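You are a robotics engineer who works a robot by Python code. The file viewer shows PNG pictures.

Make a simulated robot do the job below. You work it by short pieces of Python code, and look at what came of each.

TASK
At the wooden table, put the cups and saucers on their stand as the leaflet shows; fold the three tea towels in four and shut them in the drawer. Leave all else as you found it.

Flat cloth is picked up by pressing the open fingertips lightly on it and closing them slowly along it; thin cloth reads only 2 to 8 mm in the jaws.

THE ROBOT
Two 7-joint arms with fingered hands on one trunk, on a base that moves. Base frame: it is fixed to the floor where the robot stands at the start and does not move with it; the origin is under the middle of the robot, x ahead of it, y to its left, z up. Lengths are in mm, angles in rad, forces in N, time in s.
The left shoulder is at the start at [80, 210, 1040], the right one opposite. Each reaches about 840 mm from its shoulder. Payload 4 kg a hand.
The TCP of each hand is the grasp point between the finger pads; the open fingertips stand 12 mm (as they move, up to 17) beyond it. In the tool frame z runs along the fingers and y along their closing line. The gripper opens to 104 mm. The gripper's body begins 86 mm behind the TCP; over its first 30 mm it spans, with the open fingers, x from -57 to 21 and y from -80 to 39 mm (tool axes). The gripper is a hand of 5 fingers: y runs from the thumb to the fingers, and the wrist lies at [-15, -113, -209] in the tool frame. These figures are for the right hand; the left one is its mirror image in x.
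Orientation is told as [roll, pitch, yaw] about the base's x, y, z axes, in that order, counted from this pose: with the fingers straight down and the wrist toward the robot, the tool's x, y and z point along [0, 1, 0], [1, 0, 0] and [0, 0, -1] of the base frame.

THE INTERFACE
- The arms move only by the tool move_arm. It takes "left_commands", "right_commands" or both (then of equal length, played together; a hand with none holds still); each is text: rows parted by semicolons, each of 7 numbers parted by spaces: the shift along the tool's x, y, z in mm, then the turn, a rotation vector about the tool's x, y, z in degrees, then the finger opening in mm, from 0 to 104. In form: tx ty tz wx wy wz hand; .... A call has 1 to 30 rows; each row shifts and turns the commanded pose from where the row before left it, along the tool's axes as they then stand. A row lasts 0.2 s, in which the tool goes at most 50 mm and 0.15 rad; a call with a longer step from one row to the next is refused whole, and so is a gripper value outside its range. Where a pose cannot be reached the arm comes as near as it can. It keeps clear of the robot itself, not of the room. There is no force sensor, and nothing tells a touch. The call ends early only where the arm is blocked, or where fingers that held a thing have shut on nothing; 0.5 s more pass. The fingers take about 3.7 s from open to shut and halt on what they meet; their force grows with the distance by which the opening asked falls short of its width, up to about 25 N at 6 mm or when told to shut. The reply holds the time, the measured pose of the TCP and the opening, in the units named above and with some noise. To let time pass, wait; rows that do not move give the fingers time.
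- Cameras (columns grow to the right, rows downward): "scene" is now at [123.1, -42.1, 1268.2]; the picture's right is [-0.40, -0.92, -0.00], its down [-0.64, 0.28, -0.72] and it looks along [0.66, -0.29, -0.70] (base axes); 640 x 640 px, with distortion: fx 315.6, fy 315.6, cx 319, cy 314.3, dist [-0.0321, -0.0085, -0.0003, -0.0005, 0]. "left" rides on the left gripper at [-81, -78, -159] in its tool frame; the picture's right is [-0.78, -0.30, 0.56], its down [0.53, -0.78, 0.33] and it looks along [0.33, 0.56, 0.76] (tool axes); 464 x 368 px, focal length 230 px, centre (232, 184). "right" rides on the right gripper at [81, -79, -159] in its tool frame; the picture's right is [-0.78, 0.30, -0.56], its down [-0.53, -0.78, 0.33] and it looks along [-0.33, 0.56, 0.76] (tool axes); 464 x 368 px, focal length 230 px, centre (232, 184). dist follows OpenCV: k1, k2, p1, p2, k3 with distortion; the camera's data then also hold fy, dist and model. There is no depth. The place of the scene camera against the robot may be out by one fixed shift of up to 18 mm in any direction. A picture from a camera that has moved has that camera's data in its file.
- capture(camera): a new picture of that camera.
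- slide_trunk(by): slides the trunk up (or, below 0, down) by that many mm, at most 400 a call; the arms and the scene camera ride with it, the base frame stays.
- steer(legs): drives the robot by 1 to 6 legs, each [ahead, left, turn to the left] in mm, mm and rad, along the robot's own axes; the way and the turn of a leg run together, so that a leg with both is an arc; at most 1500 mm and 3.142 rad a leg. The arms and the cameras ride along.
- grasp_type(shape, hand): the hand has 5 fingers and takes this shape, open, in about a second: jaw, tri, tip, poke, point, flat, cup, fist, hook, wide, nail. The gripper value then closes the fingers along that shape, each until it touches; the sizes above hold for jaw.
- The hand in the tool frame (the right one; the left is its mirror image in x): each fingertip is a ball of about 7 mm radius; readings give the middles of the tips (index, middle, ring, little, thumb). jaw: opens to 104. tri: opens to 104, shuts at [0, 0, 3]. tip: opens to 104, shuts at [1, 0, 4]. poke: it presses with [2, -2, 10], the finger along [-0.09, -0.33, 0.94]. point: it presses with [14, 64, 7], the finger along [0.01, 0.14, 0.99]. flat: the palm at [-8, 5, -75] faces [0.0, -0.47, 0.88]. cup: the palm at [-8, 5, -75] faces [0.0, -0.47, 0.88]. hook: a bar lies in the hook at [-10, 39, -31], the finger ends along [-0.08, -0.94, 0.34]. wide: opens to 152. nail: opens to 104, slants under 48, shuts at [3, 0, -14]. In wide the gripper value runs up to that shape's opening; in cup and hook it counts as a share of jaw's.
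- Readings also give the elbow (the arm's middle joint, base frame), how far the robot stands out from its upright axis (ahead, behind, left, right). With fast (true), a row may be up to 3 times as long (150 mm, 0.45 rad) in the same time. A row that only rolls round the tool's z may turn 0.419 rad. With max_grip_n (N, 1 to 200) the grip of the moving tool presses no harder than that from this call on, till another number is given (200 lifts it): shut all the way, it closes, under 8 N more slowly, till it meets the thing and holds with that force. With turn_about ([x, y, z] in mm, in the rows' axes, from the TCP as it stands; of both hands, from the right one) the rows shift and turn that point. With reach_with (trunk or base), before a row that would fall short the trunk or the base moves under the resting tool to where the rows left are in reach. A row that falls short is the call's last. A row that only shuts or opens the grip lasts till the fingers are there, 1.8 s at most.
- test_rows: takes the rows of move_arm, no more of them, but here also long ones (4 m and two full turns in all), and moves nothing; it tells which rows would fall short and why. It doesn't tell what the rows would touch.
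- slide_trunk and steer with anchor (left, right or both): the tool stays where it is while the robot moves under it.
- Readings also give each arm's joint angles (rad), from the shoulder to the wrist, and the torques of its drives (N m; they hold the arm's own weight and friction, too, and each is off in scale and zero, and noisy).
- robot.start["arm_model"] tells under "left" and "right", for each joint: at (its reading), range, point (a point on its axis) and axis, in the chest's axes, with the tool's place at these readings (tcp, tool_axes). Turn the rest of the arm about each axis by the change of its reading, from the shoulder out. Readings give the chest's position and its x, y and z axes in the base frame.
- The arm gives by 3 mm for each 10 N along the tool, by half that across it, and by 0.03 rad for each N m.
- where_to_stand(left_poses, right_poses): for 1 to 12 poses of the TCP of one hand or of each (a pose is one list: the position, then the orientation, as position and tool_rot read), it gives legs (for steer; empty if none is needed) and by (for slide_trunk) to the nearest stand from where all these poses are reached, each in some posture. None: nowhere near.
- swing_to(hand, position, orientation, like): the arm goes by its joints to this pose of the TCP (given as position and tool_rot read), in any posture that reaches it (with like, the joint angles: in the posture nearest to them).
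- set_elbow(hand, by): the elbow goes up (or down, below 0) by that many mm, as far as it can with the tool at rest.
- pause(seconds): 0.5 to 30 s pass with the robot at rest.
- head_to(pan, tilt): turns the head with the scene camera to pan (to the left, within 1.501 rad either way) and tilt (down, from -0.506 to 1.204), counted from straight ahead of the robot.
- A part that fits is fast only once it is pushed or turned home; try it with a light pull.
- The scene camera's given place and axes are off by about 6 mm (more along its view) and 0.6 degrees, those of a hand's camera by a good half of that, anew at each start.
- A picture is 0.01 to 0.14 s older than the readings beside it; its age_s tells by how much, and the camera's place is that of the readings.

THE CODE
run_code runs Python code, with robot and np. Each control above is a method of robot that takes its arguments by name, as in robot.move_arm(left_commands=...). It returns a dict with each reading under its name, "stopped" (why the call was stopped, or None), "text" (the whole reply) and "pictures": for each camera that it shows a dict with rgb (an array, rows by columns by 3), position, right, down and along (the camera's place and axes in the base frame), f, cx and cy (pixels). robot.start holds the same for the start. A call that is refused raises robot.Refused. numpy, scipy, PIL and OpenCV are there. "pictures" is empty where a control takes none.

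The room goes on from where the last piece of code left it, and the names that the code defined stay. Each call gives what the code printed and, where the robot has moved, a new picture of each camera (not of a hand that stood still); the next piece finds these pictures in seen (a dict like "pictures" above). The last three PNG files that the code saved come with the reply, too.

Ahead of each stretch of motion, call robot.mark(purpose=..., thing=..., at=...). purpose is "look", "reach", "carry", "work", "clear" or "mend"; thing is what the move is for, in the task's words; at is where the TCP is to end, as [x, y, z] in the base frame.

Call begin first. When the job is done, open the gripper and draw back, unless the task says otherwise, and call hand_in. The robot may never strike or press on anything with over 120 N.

Request:
begin()

```text
The code runs in /workdir/runs/start0.
time_s: 0.0
left_position: [426.8, -31.7, 875.3]
left_tool_rot: [0.002, 0.002, 0.0]
left_gripper_width: 103.6
left_shape: jaw
left_fingertips: [[-6.7, 58.3, 2.9], [10.5, 59.0, 4.3], [27.7, 59.1, 0.6], [42.9, 57.4, -19.4], [0.1, -59.0, 1.6]]
left_joint angles: [-1.422, 1.019, 0.846, 1.862, -1.065, -1.688, -0.017]
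left_joint torques: [-0.13, 12.88, -2.42, 2.04, 0.01, 0.61, 0.01]
left_elbow: [102.0, -38.0, 871.0]
right_position: [436.8, -412.1, 919.2]
right_tool_rot: [0.0, 0.002, 0.002]
right_gripper_width: 103.6
right_shape: jaw
right_fingertips: [[6.5, 58.5, 3.2], [-10.9, 59.6, 3.8], [-27.7, 59.3, 0.1], [-43.3, 56.7, -18.3], [-0.1, -58.9, 1.9]]
right_joint angles: [1.389, 1.203, -0.846, 1.824, 1.187, -1.693, 0.131]
right_joint torques: [0.32, 10.9, 3.69, 1.58, -0.05, 0.78, 0.0]
right_elbow: [115.0, -483.0, 919.0]
trunk travel left (down, up): [-415.0, 425.0]
robot x, y, heading: [-0.7, -0.2, -0.001]
stands out: [510.0, 270.0, 290.0, 550.0]
chest position: [1.8, -2.0, 1039.9]
chest axes: [[1.0, 0.0, -0.0018], [0.0, 1.0, 0.0019], [0.0018, -0.0019, 1.0]]
head pan, tilt: [-0.412, 0.77]
at 0 s; pictures: scene, right, left
```

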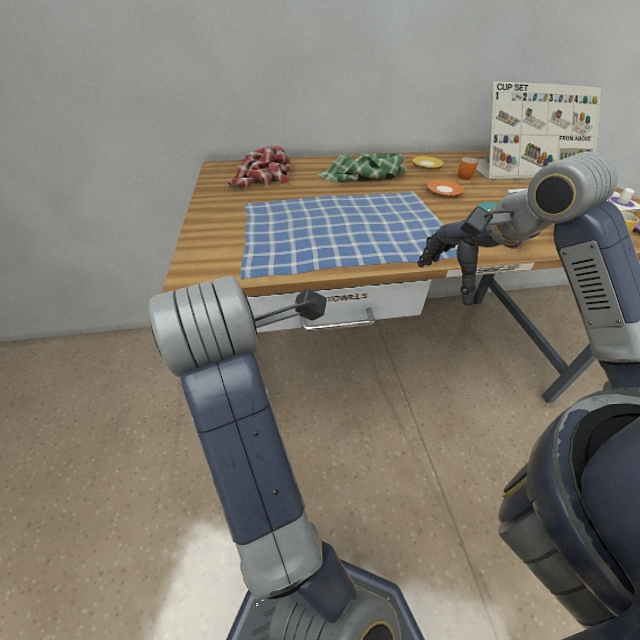

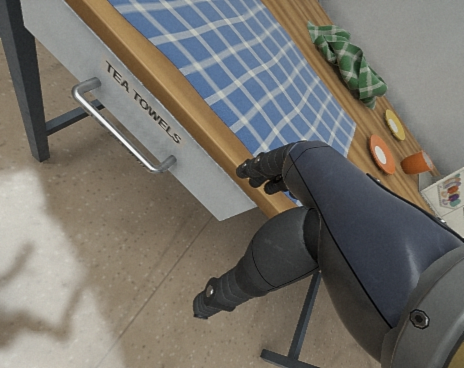

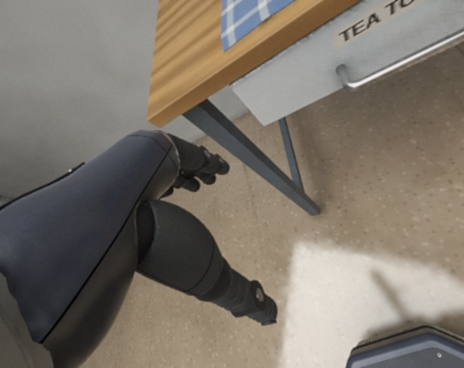

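```python
import json, os
from PIL import Image
print(robot.start.keys())
for k,v in robot.start.items():
    if k not in ('pictures','text'): print(k, v)
for k,p in robot.start['pictures'].items():
    print(k, {a:(b if a!='rgb' else b.shape) for a,b in p.items()})
print([m for m in dir(robot) if not m.startswith('_')])
print(os.getcwd(), os.listdir('.'))
im=Image.fromarray(robot.start['pictures']['scene']['rgb'])
im.crop((400,60,640,300)).resize((960,960),Image.LANCZOS).save('a.png')
```

```text
dict_keys(['stopped', 'text', 'time_s', 'left_position', 'left_tool_rot', 'left_gripper_width', 'left_shape', 'left_fingertips', 'left_joint angles', 'left_joint torques', 'left_elbow', 'right_position', 'right_tool_rot', 'right_gripper_width', 'right_shape', 'right_fingertips', 'right_joint angles', 'right_joint torques', 'right_elbow', 'trunk travel left (down, up)', 'robot x, y, heading', 'stands out', 'chest position', 'chest axes', 'head pan, tilt', 'pictures', 'arm_model'])
stopped None
time_s 0.0
left_position [426.8, -31.7, 875.3]
left_tool_rot [0.002, 0.002, 0.0]
left_gripper_width 103.6
left_shape jaw
left_fingertips [[-6.7, 58.3, 2.9], [10.5, 59.0, 4.3], [27.7, 59.1, 0.6], [42.9, 57.4, -19.4], [0.1, -59.0, 1.6]]
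left_joint angles [-1.422, 1.019, 0.846, 1.862, -1.065, -1.688, -0.017]
left_joint torques [-0.13, 12.88, -2.42, 2.04, 0.01, 0.61, 0.01]
left_elbow [102.0, -38.0, 871.0]
right_position [436.8, -412.1, 919.2]
right_tool_rot [0.0, 0.002, 0.002]
right_gripper_width 103.6
right_shape jaw
right_fingertips [[6.5, 58.5, 3.2], [-10.9, 59.6, 3.8], [-27.7, 59.3, 0.1], [-43.3, 56.7, -18.3], [-0.1, -58.9, 1.9]]
right_joint angles [1.389, 1.203, -0.846, 1.824, 1.187, -1.693, 0.131]
right_joint torques [0.32, 10.9, 3.69, 1.58, -0.05, 0.78, 0.0]
right_elbow [115.0, -483.0, 919.0]
trunk travel left (down, up) [-415.0, 425.0]
robot x, y, heading [-0.7, -0.2, -0.001]
stands out [510.0, 270.0, 290.0, 550.0]
chest position [1.8, -2.0, 1039.9]
chest axes [[1.0, 0.0, -0.0018], [0.0, 1.0, 0.0019], [0.0018, -0.0019, 1.0]]
head pan, tilt [-0.412, 0.77]
arm_model {'left': {'at': [-1.42297, 1.01875, 0.84701, 1.86174, -1.06535, -1.68704, -0.01745], 'range': [[-1.8675, 1.8675], [-1.15192, 2.16421], [-2.56563, 2.56563], [0.03491, 2.56563], [-2.86234, 2.86234], [-2.00713, 2.00713], [-3.00197, 3.00197]], 'point': [[78.1, 212.2, 69.8], [78.2, 212.0, -0.2], [89.5, 136.1, -47.2], [100.2, -36.3, -168.3], [162.6, -16.9, -95.1], [309.8, -12.9, 46.0], [352.1, -13.0, -9.8]], 'axis': [[-0.0018, 0.0019, 1.0], [-0.9891, -0.1472, -0.0014], [-0.1263, 0.8432, 0.5226], [-0.5983, -0.4849, 0.6379], [-0.7218, -0.0195, -0.6918], [0.0147, -0.9998, 0.0129], [-0.6035, 0.0014, 0.7974]], 'slides': [False, False, False, False, False, False, False], 'tcp': [423.7, -28.3, -162.9], 'tool_axes': [[-0.0008, 1.0, -0.0023], [1.0, 0.0008, 0.0021], [0.0021, -0.0023, -1.0]]}, 'right': {'at': [1.38858, 1.20218, -0.84561, 1.82352, 1.187, -1.69262, 0.1316], 'range': [[-1.8675, 1.8675], [-1.15192, 2.16421], [-2.56563, 2.56563], [0.03491, 2.56563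], [-2.86234, 2.86234], [-2.00713, 2.00713], [-3.00197, 3.00197]], 'point': [[78.1, -207.8, 70.6], [78.2, -208.0, 0.6], [93.4, -290.6, -31.6], [113.5, -481.4, -119.2], [174.6, -450.3, -49.2], [319.7, -422.8, 91.6], [361.9, -423.0, 35.8]], 'axis': [[0.0018, -0.0019, -1.0], [-0.9834, -0.1812, -0.0014], [0.1696, -0.9181, -0.3582], [-0.6047, -0.384, 0.6978], [0.7111, 0.1344, 0.6901], [0.1063, -0.9908, 0.0835], [0.6034, -0.0025, -0.7974]], 'slides': [False, False, False, False, False, False, False], 'tcp': [433.5, -408.6, -117.4], 'tool_axes': [[-0.0017, 1.0, -0.0044], [1.0, 0.0017, 0.002], [0.002, -0.0044, -1.0]]}}
scene {'position': array([ 123.1,  -42.1, 1268.2]), 'right': array([-0.4003, -0.9164, -0.0011]), 'down': array([-0.6394,  0.2802, -0.716 ]), 'along': array([ 0.6564, -0.286 , -0.6981]), 'f': 315.6, 'cx': 319.0, 'cy': 314.3, 'fy': 315.6, 'dist': array([-0.0321, -0.0085, -0.0003, -0.0005,  0.    ]), 'model': 'radial', 'age_s': 0.027, 'rgb': (640, 640, 3)}
right {'position': array([ 359. , -331.3, 1077.7]), 'right': array([ 0.2992, -0.7749,  0.5567]), 'down': array([-0.7767, -0.5367, -0.3296]), 'along': array([ 0.5543, -0.3338, -0.7625]), 'f': 229.9, 'cx': 232.0, 'cy': 184.0, 'age_s': 0.05, 'rgb': (368, 464, 3)}
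left {'position': array([ 349.5, -113.6, 1033.6]), 'right': array([-0.2969, -0.7759, -0.5567]), 'down': array([-0.7782,  0.5344, -0.3297]), 'along': array([ 0.5534,  0.3353, -0.7625]), 'f': 229.9, 'cx': 232.0, 'cy': 184.0, 'age_s': 0.017, 'rgb': (368, 464, 3)}
['Refused', 'start']
/workdir/runs/start0 ['now.json', '.link', '.new', '.mark', '.shown', 'printed.txt', 'pics']
at 0 s; pictures: a.png
```

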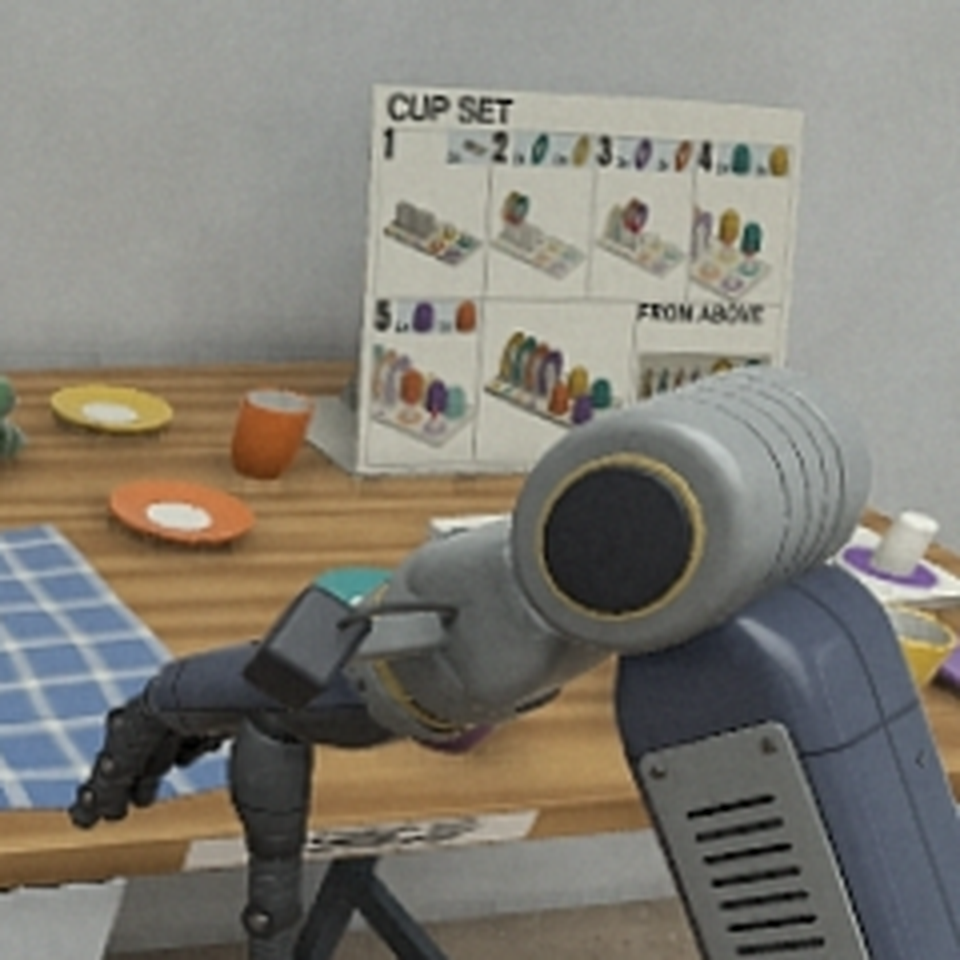

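```python
import cv2
from scipy.spatial.transform import Rotation as Rot
np.set_printoptions(precision=1, suppress=True, linewidth=160)
def ray(p,u,v):
    if 'dist' in p and p['dist'] is not None and np.any(np.array(p['dist'])!=0):
        K=np.array([[p['f'],0,p['cx']],[0,p.get('fy',p['f']),p['cy']],[0,0,1.]])
        x,y=cv2.undistortPoints(np.array([[[u,v]]],float),K,np.array(p['dist'],float))[0,0]
    else:
        x,y=(u-p['cx'])/p['f'],(v-p['cy'])/p['f']
    d=x*np.array(p['right'])+y*np.array(p['down'])+np.array(p['along'])
    return np.array(p['position'],float), d/np.linalg.norm(d)
def onz(p,u,v,z):
    o,d=ray(p,u,v); return o+d*(z-o[2])/d[2]
def tri(*obs):
    A=np.zeros((3,3));b=np.zeros(3);rs=[]
    for p,u,v in obs:
        o,d=ray(p,u,v);M=np.eye(3)-np.outer(d,d);A+=M;b+=M@o;rs.append((o,M))
    X=np.linalg.solve(A,b)
    return X,[round(float(np.linalg.norm(M@(X-o))),1) for o,M in rs]
def proj(p,X):
    X=np.atleast_2d(np.array(X,float))-np.array(p['position'])
    c=np.stack([X@np.array(p['right']),X@np.array(p['down']),X@np.array(p['along'])],1)
    x=c[:,0]/c[:,2];y=c[:,1]/c[:,2]
    if 'dist' in p and p['dist'] is not None:
        k1,k2,p1,p2,k3=p['dist'];r2=x*x+y*y;s=1+k1*r2+k2*r2*r2+k3*r2**3
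        x,y=x*s+2*p1*x*y+p2*(r2+2*x*x),y*s+p1*(r2+2*y*y)+2*p2*x*y
    return np.stack([x*p['f']+p['cx'],y*p.get('fy',p['f'])+p['cy']],1)
from PIL import ImageDraw
def zoom(p,box,name='a.png',s=None,grid=True,pts=None,step=None):
    rgb=p['rgb'] if isinstance(p,dict) else p
    x0,y0,x1,y1=box
    if s is None: s=max(1,int(1000/max(x1-x0,y1-y0)))
    im=Image.fromarray(rgb).crop(box).resize(((x1-x0)*s,(y1-y0)*s),Image.BICUBIC)
    d=ImageDraw.Draw(im)
    if grid:
        st=step or (10 if (x1-x0)<=160 else 20 if (x1-x0)<=330 else 50)
        for x in range(-(-x0//st)*st,x1,st):
            X=(x-x0+.5)*s; d.line([X,0,X,8],fill=(255,255,0)); d.text((X+2,8),str(x),fill=(255,255,0))
        for y in range(-(-y0//st)*st,y1,st):
            Y=(y-y0+.5)*s; d.line([0,Y,8,Y],fill=(255,255,0)); d.text((10,Y-5),str(y),fill=(255,255,0))
    if pts is not None:
        for u,v in pts:
            X=(u-x0+.5)*s;Y=(v-y0+.5)*s; d.ellipse([X-2,Y-2,X+2,Y+2],fill=(255,0,255))
    im.save(name)
P0=robot.start['pictures']
zoom(P0['scene'],(140,130,460,350),'a.png',s=4)
zoom(P0['left'],(130,0,464,230),'b.png',s=3)
zoom(P0['right'],(0,0,464,260),'c.png',s=3)
```

```text
at 0 s; pictures: a.png, b.png, c.png
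```

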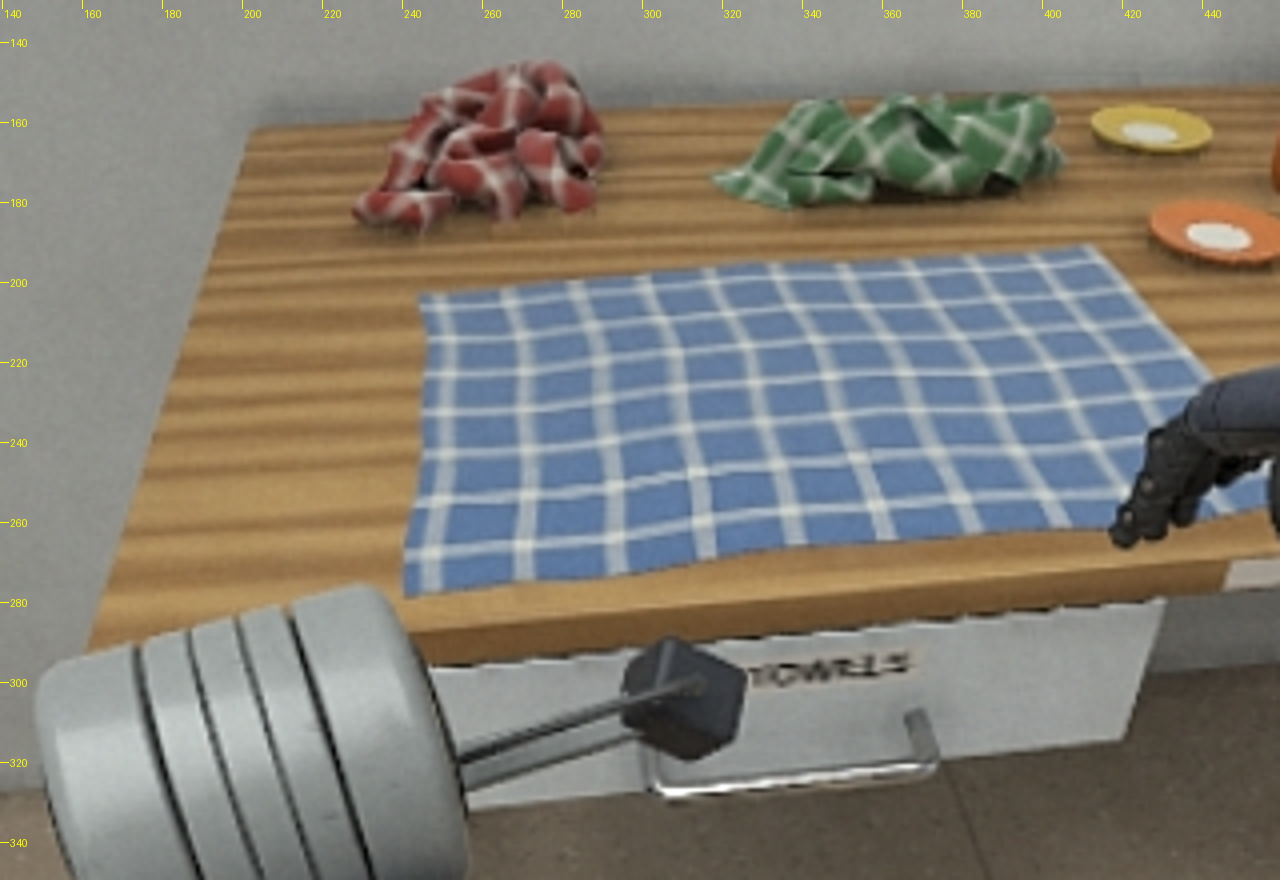

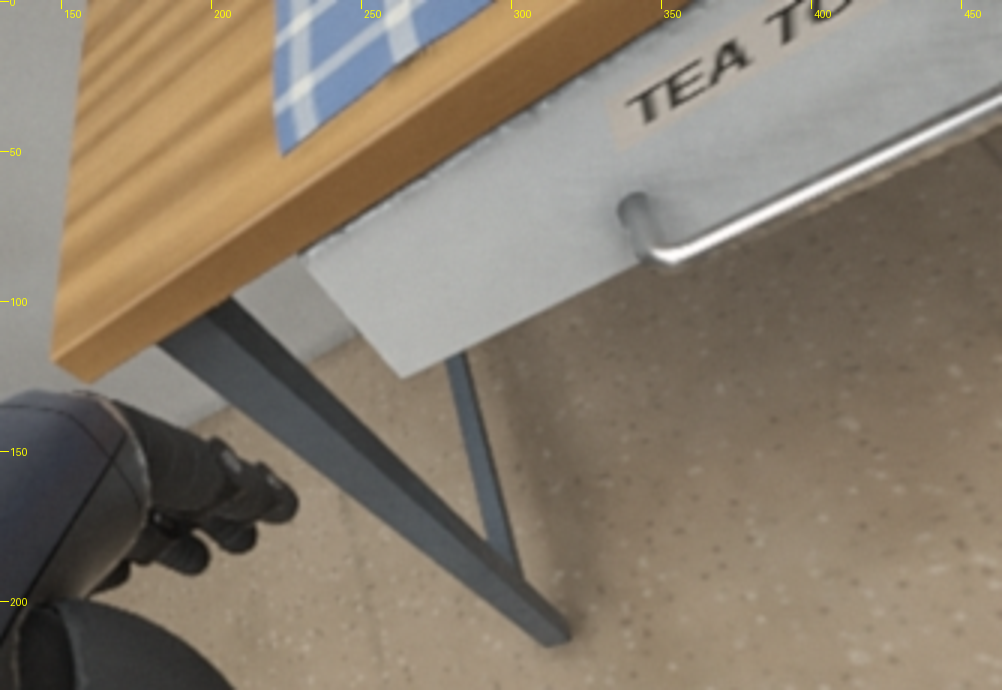

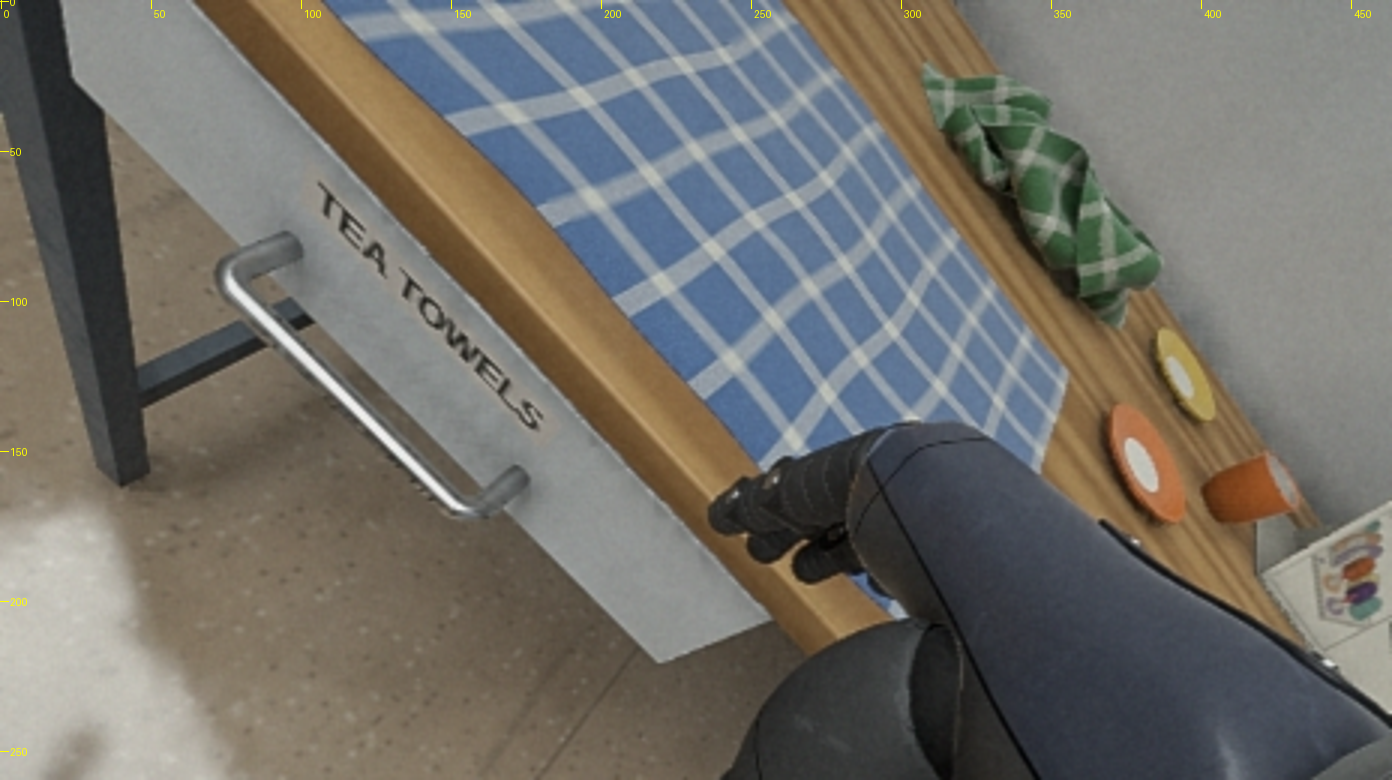

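```python
S,L,R=P0['scene'],P0['left'],P0['right']
print('towel FL',tri((S,240.5,278),(L,224,51.5)))
print('towel BR',tri((S,411.5,190.5),(R,355.5,124)))
print('drawer BR',tri((S,420,313.5),(R,219.5,220)))
print('handle left bend',tri((S,305,326.5),(L,350.5,85),(R,76,91)))
print('handle left foot',tri((L,340,68),(R,96,81)))
print('handle right bend',tri((S,372,320.5),(R,155,169)))
print('handle right foot',tri((S,368,308.5),(R,172,159)))
print('drawer BL',tri((L,263.5,125),(R,23.5,25)))
print('green left tip',tri((S,317,174),(R,308,21)))
print('orange saucer',tri((S,444,188),(R,380,154.5)))
print('yellow saucer',tri((S,426.5,162),(R,393,125)))
for z in (750,760,770,780):
    print(z, onz(L,147,119,z), onz(S,202,161,z), onz(S,161,291,z), onz(S,240.5,278,z),onz(S,244,203,z),onz(S,411.5,190.5,z), onz(S,445,269,z))
```

```text
towel FL (array([665.9, -98.9, 863.1]), [3.0, 3.0])
towel BR (array([ 884.7, -682.9,  864.9]), [4.1, 4.1])
drawer BR (array([ 524.3, -481.4,  741.2]), [0.7, 0.7])
handle left bend (array([ 568.7, -202.9,  764.9]), [3.7, 2.1, 2.6])
handle left foot (array([ 603.7, -208.4,  761.3]), [1.4, 1.4])
handle right bend (array([ 524.6, -344.4,  772.6]), [0.4, 0.4])
handle right foot (array([ 558.4, -356.1,  772.2]), [2.7, 2.7])
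drawer BL (array([642.8, -76. , 720.7]), [1.7, 1.7])
green left tip (array([1110.6, -464.2,  867.9]), [5.7, 5.7])
orange saucer (array([ 869.5, -796. ,  861.8]), [4.3, 4.3])
yellow saucer (array([1073.7, -883.7,  866.7]), [4.7, 4.7])
750 [889.9 174.7 750. ] [1805.  -161.9  750. ] [851.8  83.1 750. ] [ 822.  -117.8  750. ] [1265.7 -236.4  750. ] [1110.1 -875.5  750. ] [ 634.9 -647.1  750. ]
760 [870.9 164.5 760. ] [1772.6 -159.6  760. ] [837.7  80.7 760. ] [ 808.5 -116.3  760. ] [1243.6 -232.6  760. ] [1091.1 -859.4  760. ] [ 625.1 -635.4  760. ]
770 [851.8 154.3 770. ] [1740.1 -157.3  770. ] [823.7  78.3 770. ] [ 795.  -114.9  770. ] [1221.6 -228.9  770. ] [1072.  -843.3  770. ] [ 615.2 -623.7  770. ]
780 [832.8 144.2 780. ] [1707.7 -155.   780. ] [809.6  75.9 780. ] [ 781.5 -113.4  780. ] [1199.5 -225.1  780. ] [1053.  -827.2  780. ] [ 605.3 -612.   780. ]
at 0 s; pictures: none, as the robot has not moved
```

```python
z=862
for n,(p,u,v) in dict(FLl=(L,147,119),BL=(S,202,161),FLs=(S,161,291),fr1=(S,242,287),fr2=(S,445,269),fr3=(S,534,262),b2=(S,455,151),tFL=(S,240.5,278),tBL=(S,244,203),tBR=(S,411.5,190.5)).items():
    print(n,onz(p,u,v,z))
robot.mark(purpose='look',thing='cups, saucers, stand and leaflet',at=[437,-412,919])
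r=robot.head_to(pan=-0.95,tilt=0.55)
print(r['text'])
```

```text
FLl [676.5  60.8 862. ]
BL [1441.5 -136.   862. ]
FLs [694.3  56.1 862. ]
fr1 [640.4 -97.2 862. ]
fr2 [ 524.3 -516.3  862. ]
fr3 [ 464.8 -723.8  862. ]
b2 [ 1154.8 -1096.7   862. ]
tFL [ 670.9 -101.4  862. ]
tBL [1018.7 -194.4  862. ]
tBR [ 896.8 -695.4  862. ]
time_s: 1.4
left_position: [426.4, -31.7, 875.1]
left_tool_rot: [0.002, 0.002, 0.0]
left_gripper_width: 103.6
left_shape: jaw
left_fingertips: [[-6.7, 58.3, 2.9], [10.5, 59.0, 4.3], [27.7, 59.1, 0.6], [42.9, 57.4, -19.4], [0.1, -59.0, 1.6]]
left_joint angles: [-1.424, 1.019, 0.846, 1.862, -1.066, -1.688, -0.017]
left_joint torques: [-0.14, 12.69, -2.34, 2.11, 0.01, 0.59, 0.01]
left_elbow: [102.0, -38.0, 871.0]
right_position: [436.7, -412.2, 919.2]
right_tool_rot: [0.0, 0.002, 0.002]
right_gripper_width: 103.6
right_shape: jaw
right_fingertips: [[6.5, 58.5, 3.2], [-10.9, 59.6, 3.8], [-27.7, 59.3, 0.1], [-43.3, 56.7, -18.3], [-0.1, -58.9, 1.9]]
right_joint angles: [1.388, 1.203, -0.845, 1.822, 1.189, -1.693, 0.131]
right_joint torques: [0.24, 11.26, 3.62, 1.47, -0.07, 0.77, 0.0]
right_elbow: [115.0, -483.0, 920.0]
trunk travel left (down, up): [-415.0, 425.0]
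robot x, y, heading: [-0.7, -0.2, -0.001]
stands out: [510.0, 270.0, 290.0, 550.0]
chest position: [1.8, -2.0, 1039.9]
chest axes: [[1.0, 0.0, -0.0017], [0.0, 1.0, 0.002], [0.0017, -0.002, 1.0]]
head pan, tilt: [-0.948, 0.55]
at 1 s; pictures: scene
```

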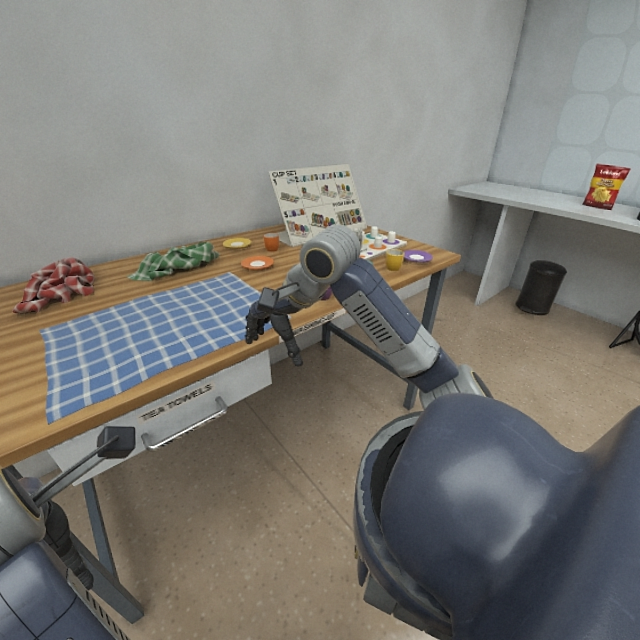

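```python
S1=seen['scene']
zoom(S1,(210,150,470,340),'a.png',s=5)
for n,(u,v) in dict(FR=(461,255),f1=(0,455),f2=(272,338),yc=(395,268),ps=(417,258),leafL=(291,246),leafR=(368,232),oc=(271,249),os=(257,265)).items():
    print(n,onz(S1,u,v,862))
```

```text
FR [  315.7 -1316.8   862. ]
f1 [661.8 -28.6 862. ]
f2 [ 529.7 -509.4  862. ]
yc [  467.3 -1053.5   862. ]
ps [  439.8 -1187.2   862. ]
leafL [  897.  -1015.1   862. ]
leafR [  735.5 -1361.6   862. ]
oc [ 938.5 -943.2  862. ]
os [ 868. -797.  862.]
at 1 s; pictures: a.png
```

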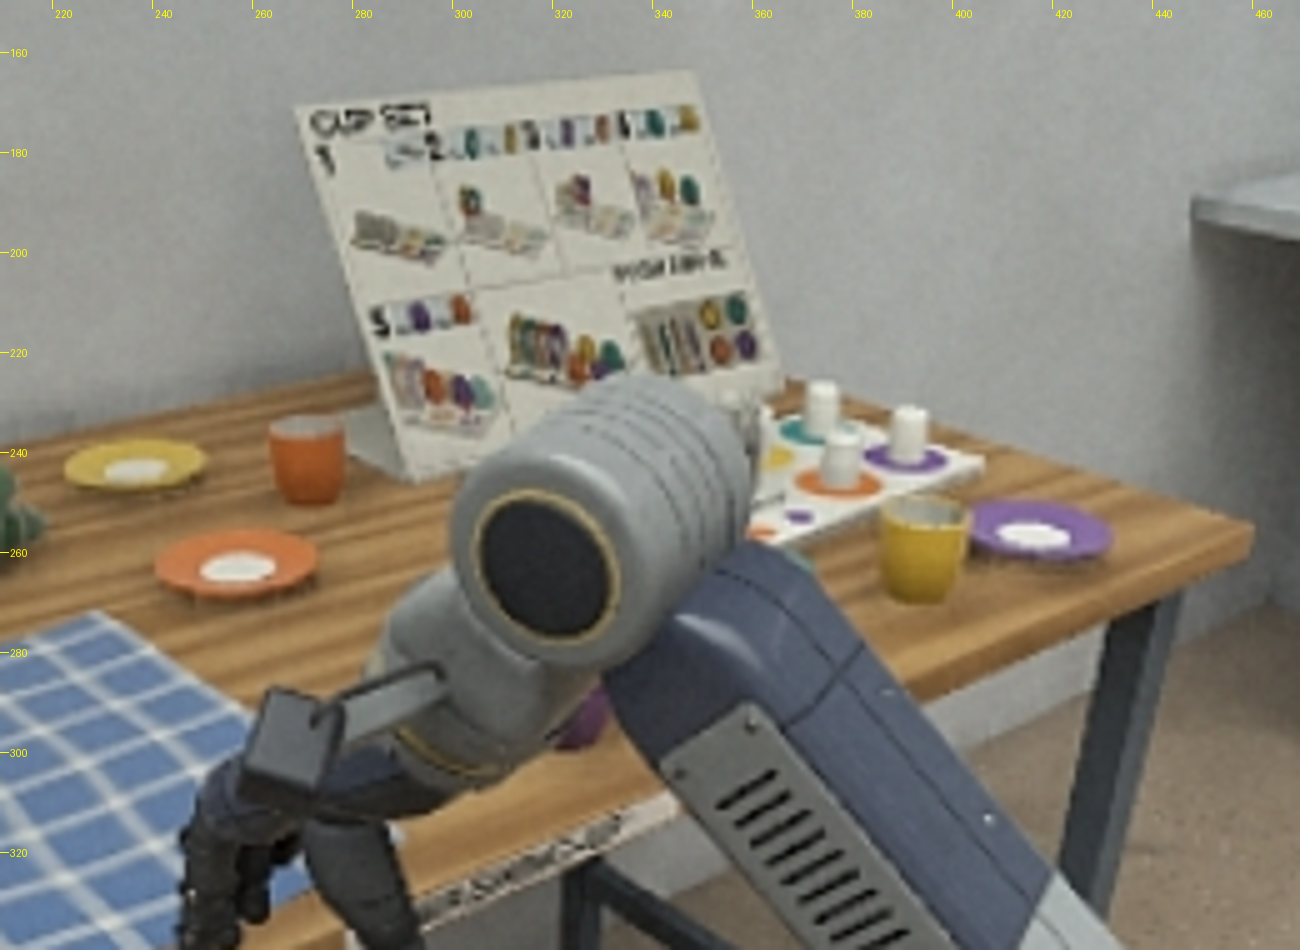

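```python
from scipy.spatial.transform import Slerp
R0=np.array([[0,1,0],[1,0,0],[0,0,-1.]]).T
def rpy2R(r): return Rot.from_euler('xyz',r).as_matrix()@R0
def R2rpy(Rm): return Rot.from_matrix(Rm@R0.T).as_euler('xyz')
def Rx(a): return Rot.from_euler('x',a,degrees=True).as_matrix()
def Ry(a): return Rot.from_euler('y',a,degrees=True).as_matrix()
def Rz(a): return Rot.from_euler('z',a,degrees=True).as_matrix()
# table frame: origin front-left corner on the floor, X into the table, Y to the left
TH=-0.262; TO=np.array([685.,58.,0]); TR=Rot.from_euler('z',TH).as_matrix()
def T2B(p): return TO+np.array(p,float)@TR.T
def B2T(p): return (np.array(p,float)-TO)@TR
def camT(p):
    q=dict(p); q['position']=B2T(p['position'])
    for k in ('right','down','along'): q[k]=np.array(p[k])@TR
    return q
ST={'r':r}
def upd(r):
    if 'left_position' in r: ST['r']=r
    return r
def meas(h):
    r=ST['r']; return B2T(r[h+'_position']), TR.T@rpy2R(r[h+'_tool_rot'])
def baseT():
    x,y,a=ST['r']['robot x, y, heading']; p=B2T([x,y,0]); return np.array([p[0],p[1],a-TH])
AM=robot.start['arm_model']
def fk(h,q,full=False):
    m=AM[h]; Rm=np.eye(3); t=np.zeros(3); pts=[];axs=[]
    for i in range(7):
        a=np.array(m['axis'][i]);a=a/np.linalg.norm(a);p=np.array(m['point'][i])
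        pts.append(Rm@p+t);axs.append(Rm@a)
        Ri=cv2.Rodrigues(a*(q[i]-m['at'][i]))[0]
        t=Rm@(p-Ri@p)+t; Rm=Rm@Ri
    P=Rm@np.array(m['tcp'])+t; Rt=Rm@np.array(m['tool_axes']).T
    return (P,Rt,np.array(pts),np.array(axs)) if full else (P,Rt)
def ik(h,P,Rt,q0,it=80,marg=0.03):
    rg=np.array(AM[h]['range']); q=np.array(q0,float)
    for k in range(it):
        p,Rm,pts,axs=fk(h,q,True)
        e=np.r_[(P-p)/300,cv2.Rodrigues(Rt@Rm.T)[0].ravel()]
        if np.linalg.norm(e)<1e-3: break
        J=np.vstack([np.cross(axs,p-pts).T/300,axs.T])
        w=np.ones(7)
        for _ in range(3):
            Jw=J*w; dq=w*(Jw.T@np.linalg.solve(Jw@Jw.T+2e-3*np.eye(6),e))
            hit=((q+dq<rg[:,0]+marg)&(dq<0))|((q+dq>rg[:,1]-marg)&(dq>0))
            if not (hit&(w>0.5)).any(): break
            w[hit]=0.05
        n=np.abs(dq).max()
        if n>0.3: dq*=0.3/n
        q=np.clip(q+dq,rg[:,0]+marg,rg[:,1]-marg)
    return q,np.linalg.norm(e[:3])*300,np.linalg.norm(e[3:])
def chestT(base=None,z=None):
    if base is None: base=baseT()
    if z is None: z=ST['r']['chest position'][2]
    return np.array([base[0],base[1],z]),Rot.from_euler('z',base[2]).as_matrix()
for h in ('left','right'):
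    P,Rt,pts,axs=fk(h,AM[h]['at'],True)
    print(h,P,np.linalg.norm(pts[3]-pts[1]),np.linalg.norm(pts[5]-pts[3]),(pts[5]-P)@Rt,(pts[6]-P)@Rt,np.round(axs[6]@Rt,3).tolist())
    print(fk(h,np.zeros(7),True))
def leg_to(X,Y,a):
    b=baseT(); d=np.array([X-b[0],Y-b[1]]); c,s=np.cos(b[2]),np.sin(b[2]); d=np.array([c*d[0]+s*d[1],-s*d[0]+c*d[1]]); t=a-b[2]
    if abs(t)>1e-4:
        V=np.array([[np.sin(t),-(1-np.cos(t))],[1-np.cos(t),np.sin(t)]])/t; d=np.linalg.solve(V,d)
    return [float(d[0]),float(d[1]),float(t)]
print(baseT(),leg_to(-400,-1000,0))
```

```text
left [ 423.7  -28.3 -162.9] 300.6567810643891 300.6729286118057 [  15.  -113.4 -209.2] [  15.   -71.3 -153.3] [0.0, -0.602, -0.799]
(array([  44.5,  195.5, -835.5]), array([[ 0. ,  0.8, -0.6],
       [ 1. , -0. , -0. ],
       [-0. , -0.6, -0.8]]), array([[  78.1,  212.2,   69.8],
       [  78.3,  212. ,   -0.2],
       [  78.5,  211.8,  -90.2],
       [  58.8,  211.4, -300.2],
       [  79. ,  211.3, -396.2],
       [  79.4,  210.9, -600.2],
       [  79.6,  210.8, -670.2]]), array([[-0.,  0.,  1.],
       [-0., -1.,  0.],
       [-0.,  0.,  1.],
       [-0., -1.,  0.],
       [-0.,  0.,  1.],
       [-0., -1.,  0.],
       [-0.,  0.,  1.]]))
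right [ 433.5 -408.6 -117.4] 300.57559781193146 300.6477008061096 [ -14.9 -113.4 -209.2] [ -15.   -71.3 -153.3] [-0.0, 0.602, 0.799]
(array([  44.5, -194.6, -834.7]), array([[-0. ,  0.8, -0.6],
       [ 1. , -0. , -0. ],
       [-0. , -0.6, -0.8]]), array([[  78.1, -207.8,   70.6],
       [  78.3, -208. ,    0.6],
       [  78.5, -208.2,  -89.3],
       [  58.9, -208.6, -299.3],
       [  79. , -208.8, -395.2],
       [  79.4, -209.1, -599.3],
       [  79.5, -209.2, -669.3]]), array([[ 0., -0., -1.],
       [-0., -1.,  0.],
       [ 0., -0., -1.],
       [-0., -1.,  0.],
       [ 0., -0., -1.],
       [-0., -1.,  0.],
       [ 0., -0., -1.]]))
[-647.2 -233.8    0.3] [145.83351800200072, -794.0895728576711, -0.261]
at 1 s; pictures: none, as the robot has not moved
```

```python
robot.mark(purpose='reach',thing='cups and saucers',at=[355,-1315,1170])
upd(robot.slide_trunk(by=250))
r=upd(robot.steer(legs=[leg_to(-400,-1000,0)]))
print(r['stopped'])
r=upd(robot.head_to(pan=-0.1,tilt=0.62))
print(r['text']); print(baseT())
```

```text
None
time_s: 11.9
left_position: [438.5, -952.7, 1125.2]
left_tool_rot: [0.003, 0.002, -0.272]
left_gripper_width: 103.6
left_shape: jaw
left_fingertips: [[-6.7, 58.3, 2.9], [10.5, 59.0, 4.3], [27.7, 59.1, 0.6], [42.9, 57.4, -19.4], [0.1, -59.0, 1.6]]
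left_joint angles: [-1.422, 1.019, 0.846, 1.861, -1.066, -1.688, -0.017]
left_joint torques: [-0.16, 13.05, -2.36, 2.05, 0.04, 0.6, 0.0]
left_elbow: [124.0, -871.0, 1121.0]
right_position: [345.3, -1321.4, 1169.2]
right_tool_rot: [0.0, 0.002, -0.272]
right_gripper_width: 103.6
right_shape: jaw
right_fingertips: [[6.5, 58.5, 3.2], [-10.9, 59.6, 3.8], [-27.7, 59.3, 0.1], [-43.3, 56.7, -18.3], [-0.1, -58.9, 1.9]]
right_joint angles: [1.389, 1.203, -0.846, 1.824, 1.189, -1.693, 0.133]
right_joint torques: [0.3, 10.86, 3.66, 1.55, -0.06, 0.75, 0.02]
right_elbow: [15.9, -1303.0, 1170.0]
trunk travel left (down, up): [-665.0, 175.0]
robot x, y, heading: [37.6, -805.5, -0.278]
stands out: [510.0, 270.0, 290.0, 550.0]
chest position: [37.4, -809.5, 1289.8]
chest axes: [[0.9629, -0.27, -0.0018], [0.27, 0.9629, 0.002], [0.0012, -0.0024, 1.0]]
head pan, tilt: [-0.101, 0.62]
[ -401.6 -1001.7    -0. ]
at 12 s; pictures: scene, right, left
```

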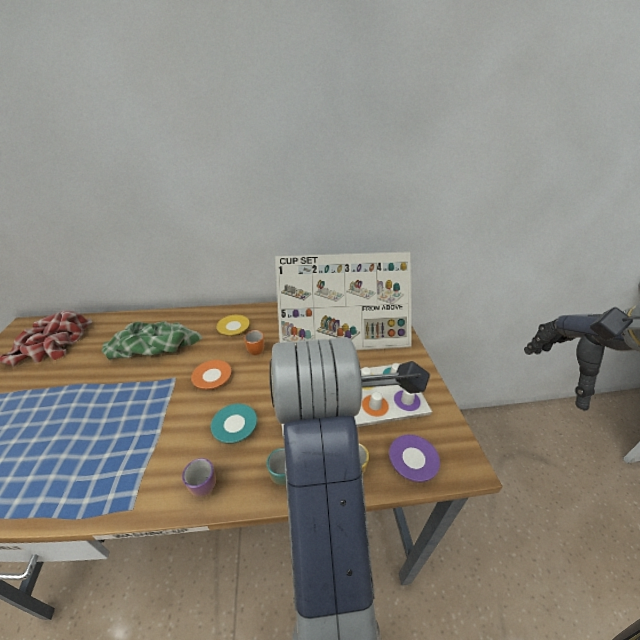

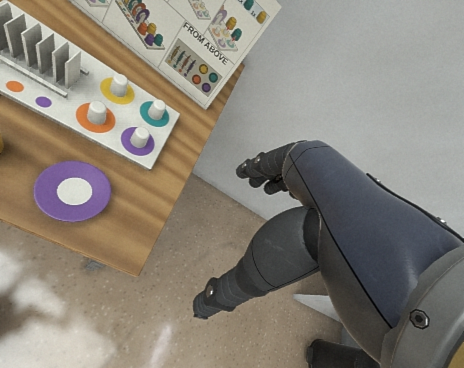

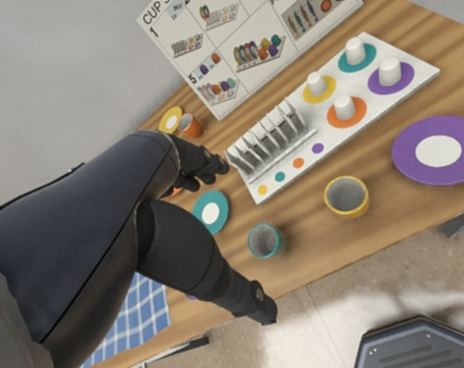

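```python
P2={k:camT(v) for k,v in seen.items()}
def avg_capture(cam,n=6):
    ps=[robot.capture(camera=cam)['pictures'][cam] for i in range(n)]
    q=camT(ps[-1]); q['rgb']=np.clip(np.mean([p['rgb'].astype(float) for p in ps],0)+.5,0,255).astype(np.uint8)
    q['position']=np.mean([B2T(p['position']) for p in ps],0)
    for k in ('right','down','along'): q[k]=np.mean([np.array(p[k])@TR for p in ps],0)
    return q
P2={k:avg_capture(k) for k in ('scene','left','right')}
zoom(P2['scene'],(270,245,420,355),'a.png',s=9,grid=False)
zoom(P2['left'],(210,20,464,270),'b.png',s=5)
zoom(P2['right'],(0,0,290,230),'c.png',s=5)
```

```text
at 12 s; pictures: a.png, b.png, c.png
```

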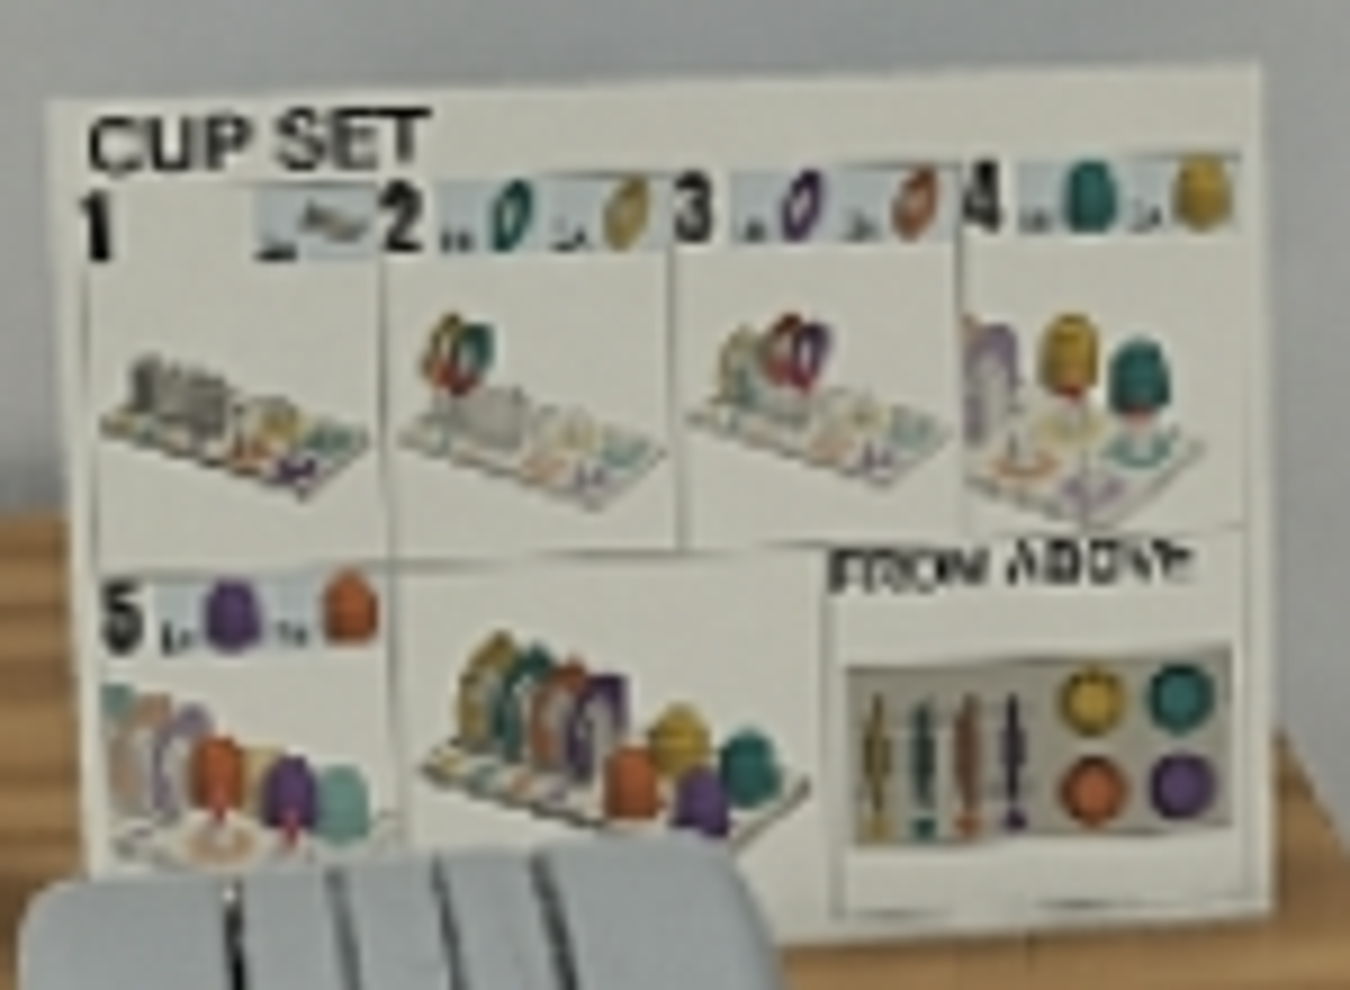

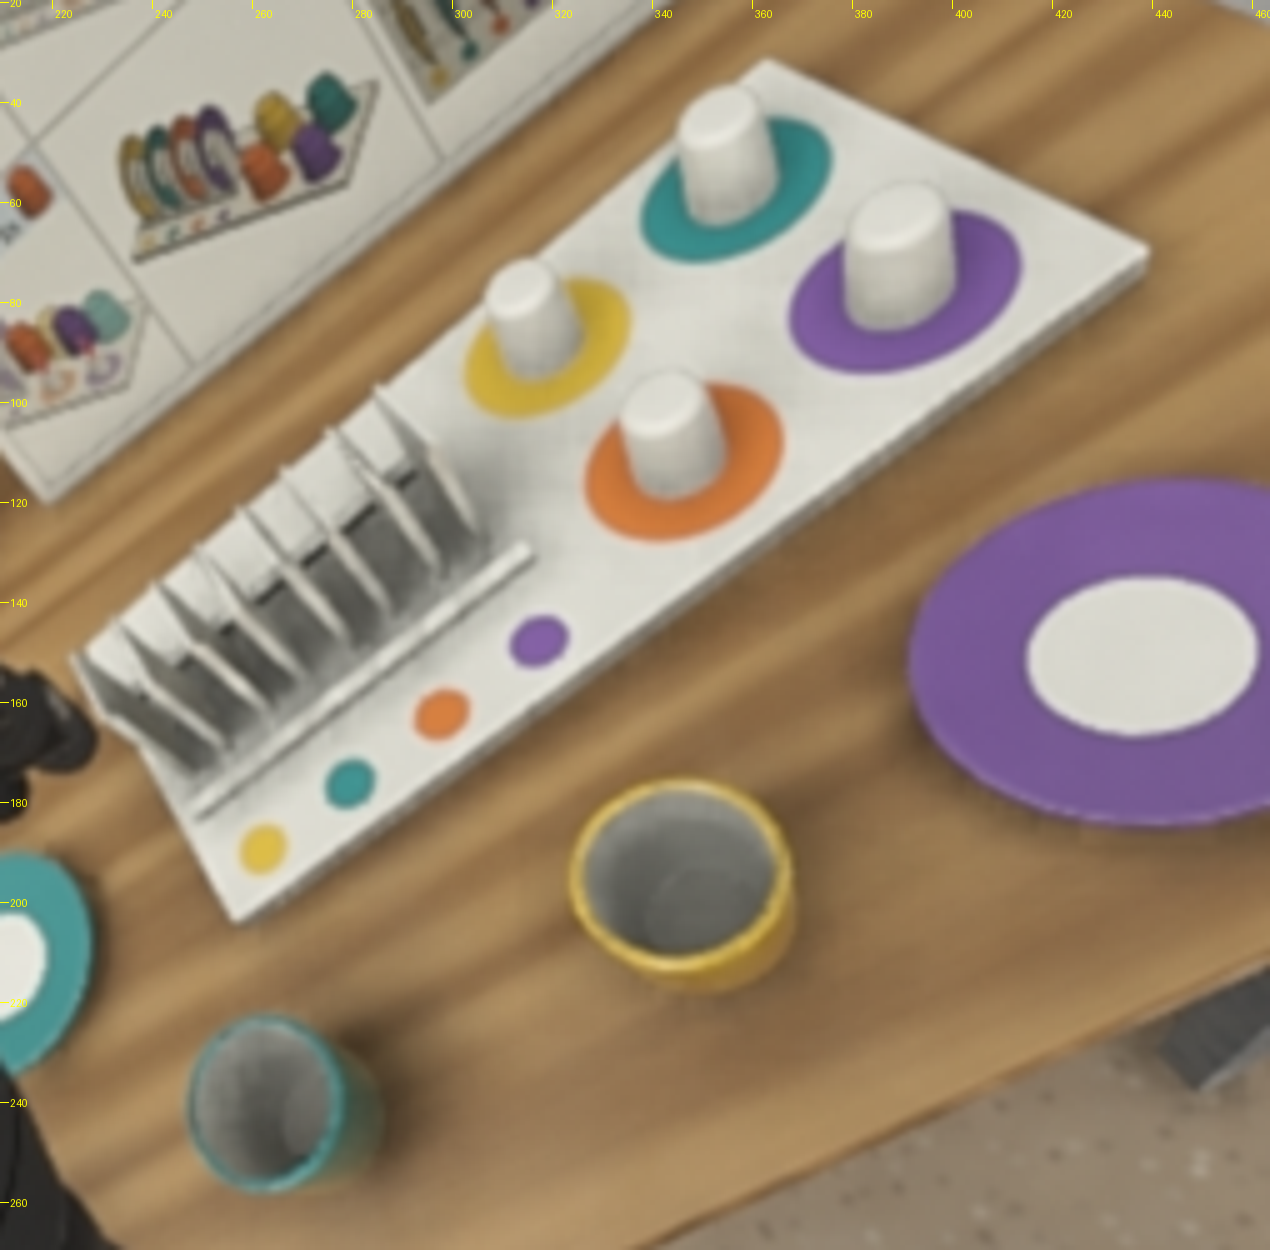

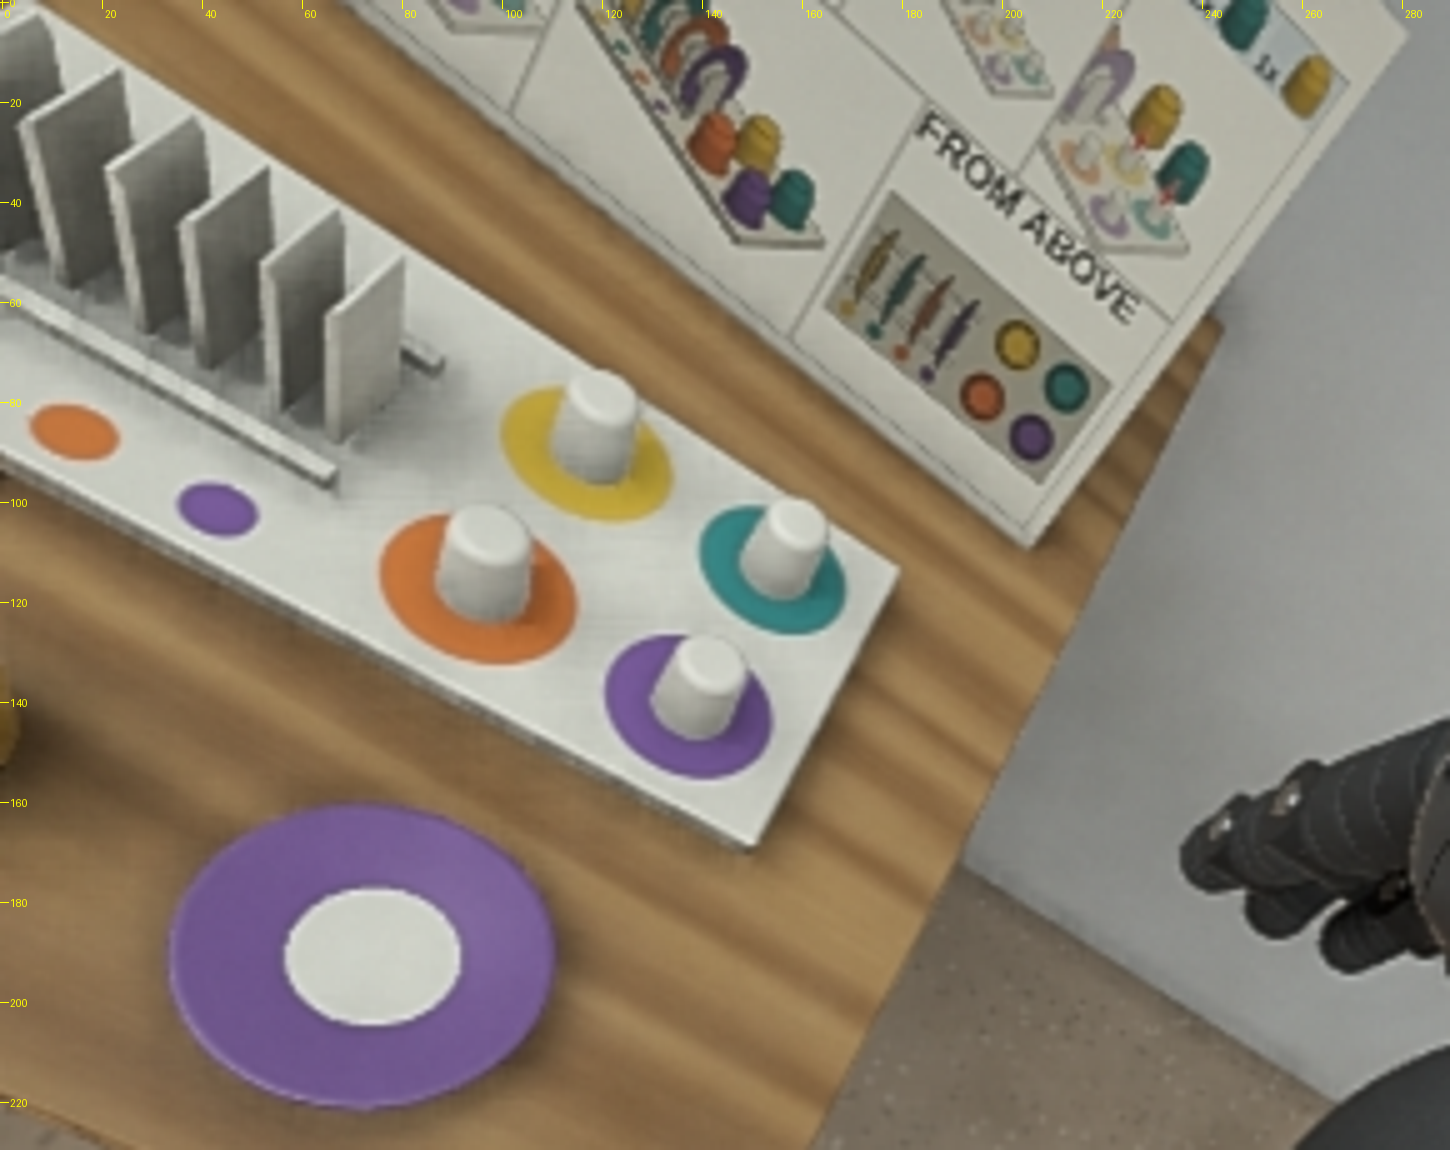

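```python
zoom(P2['scene'],(90,300,300,560),'a.png',s=5)
zoom(P2['scene'],(340,330,510,510),'b.png',s=6)
zoom(P2['left'],(130,0,370,150),'c.png',s=6)
```

```text
at 12 s; pictures: a.png, b.png, c.png
```

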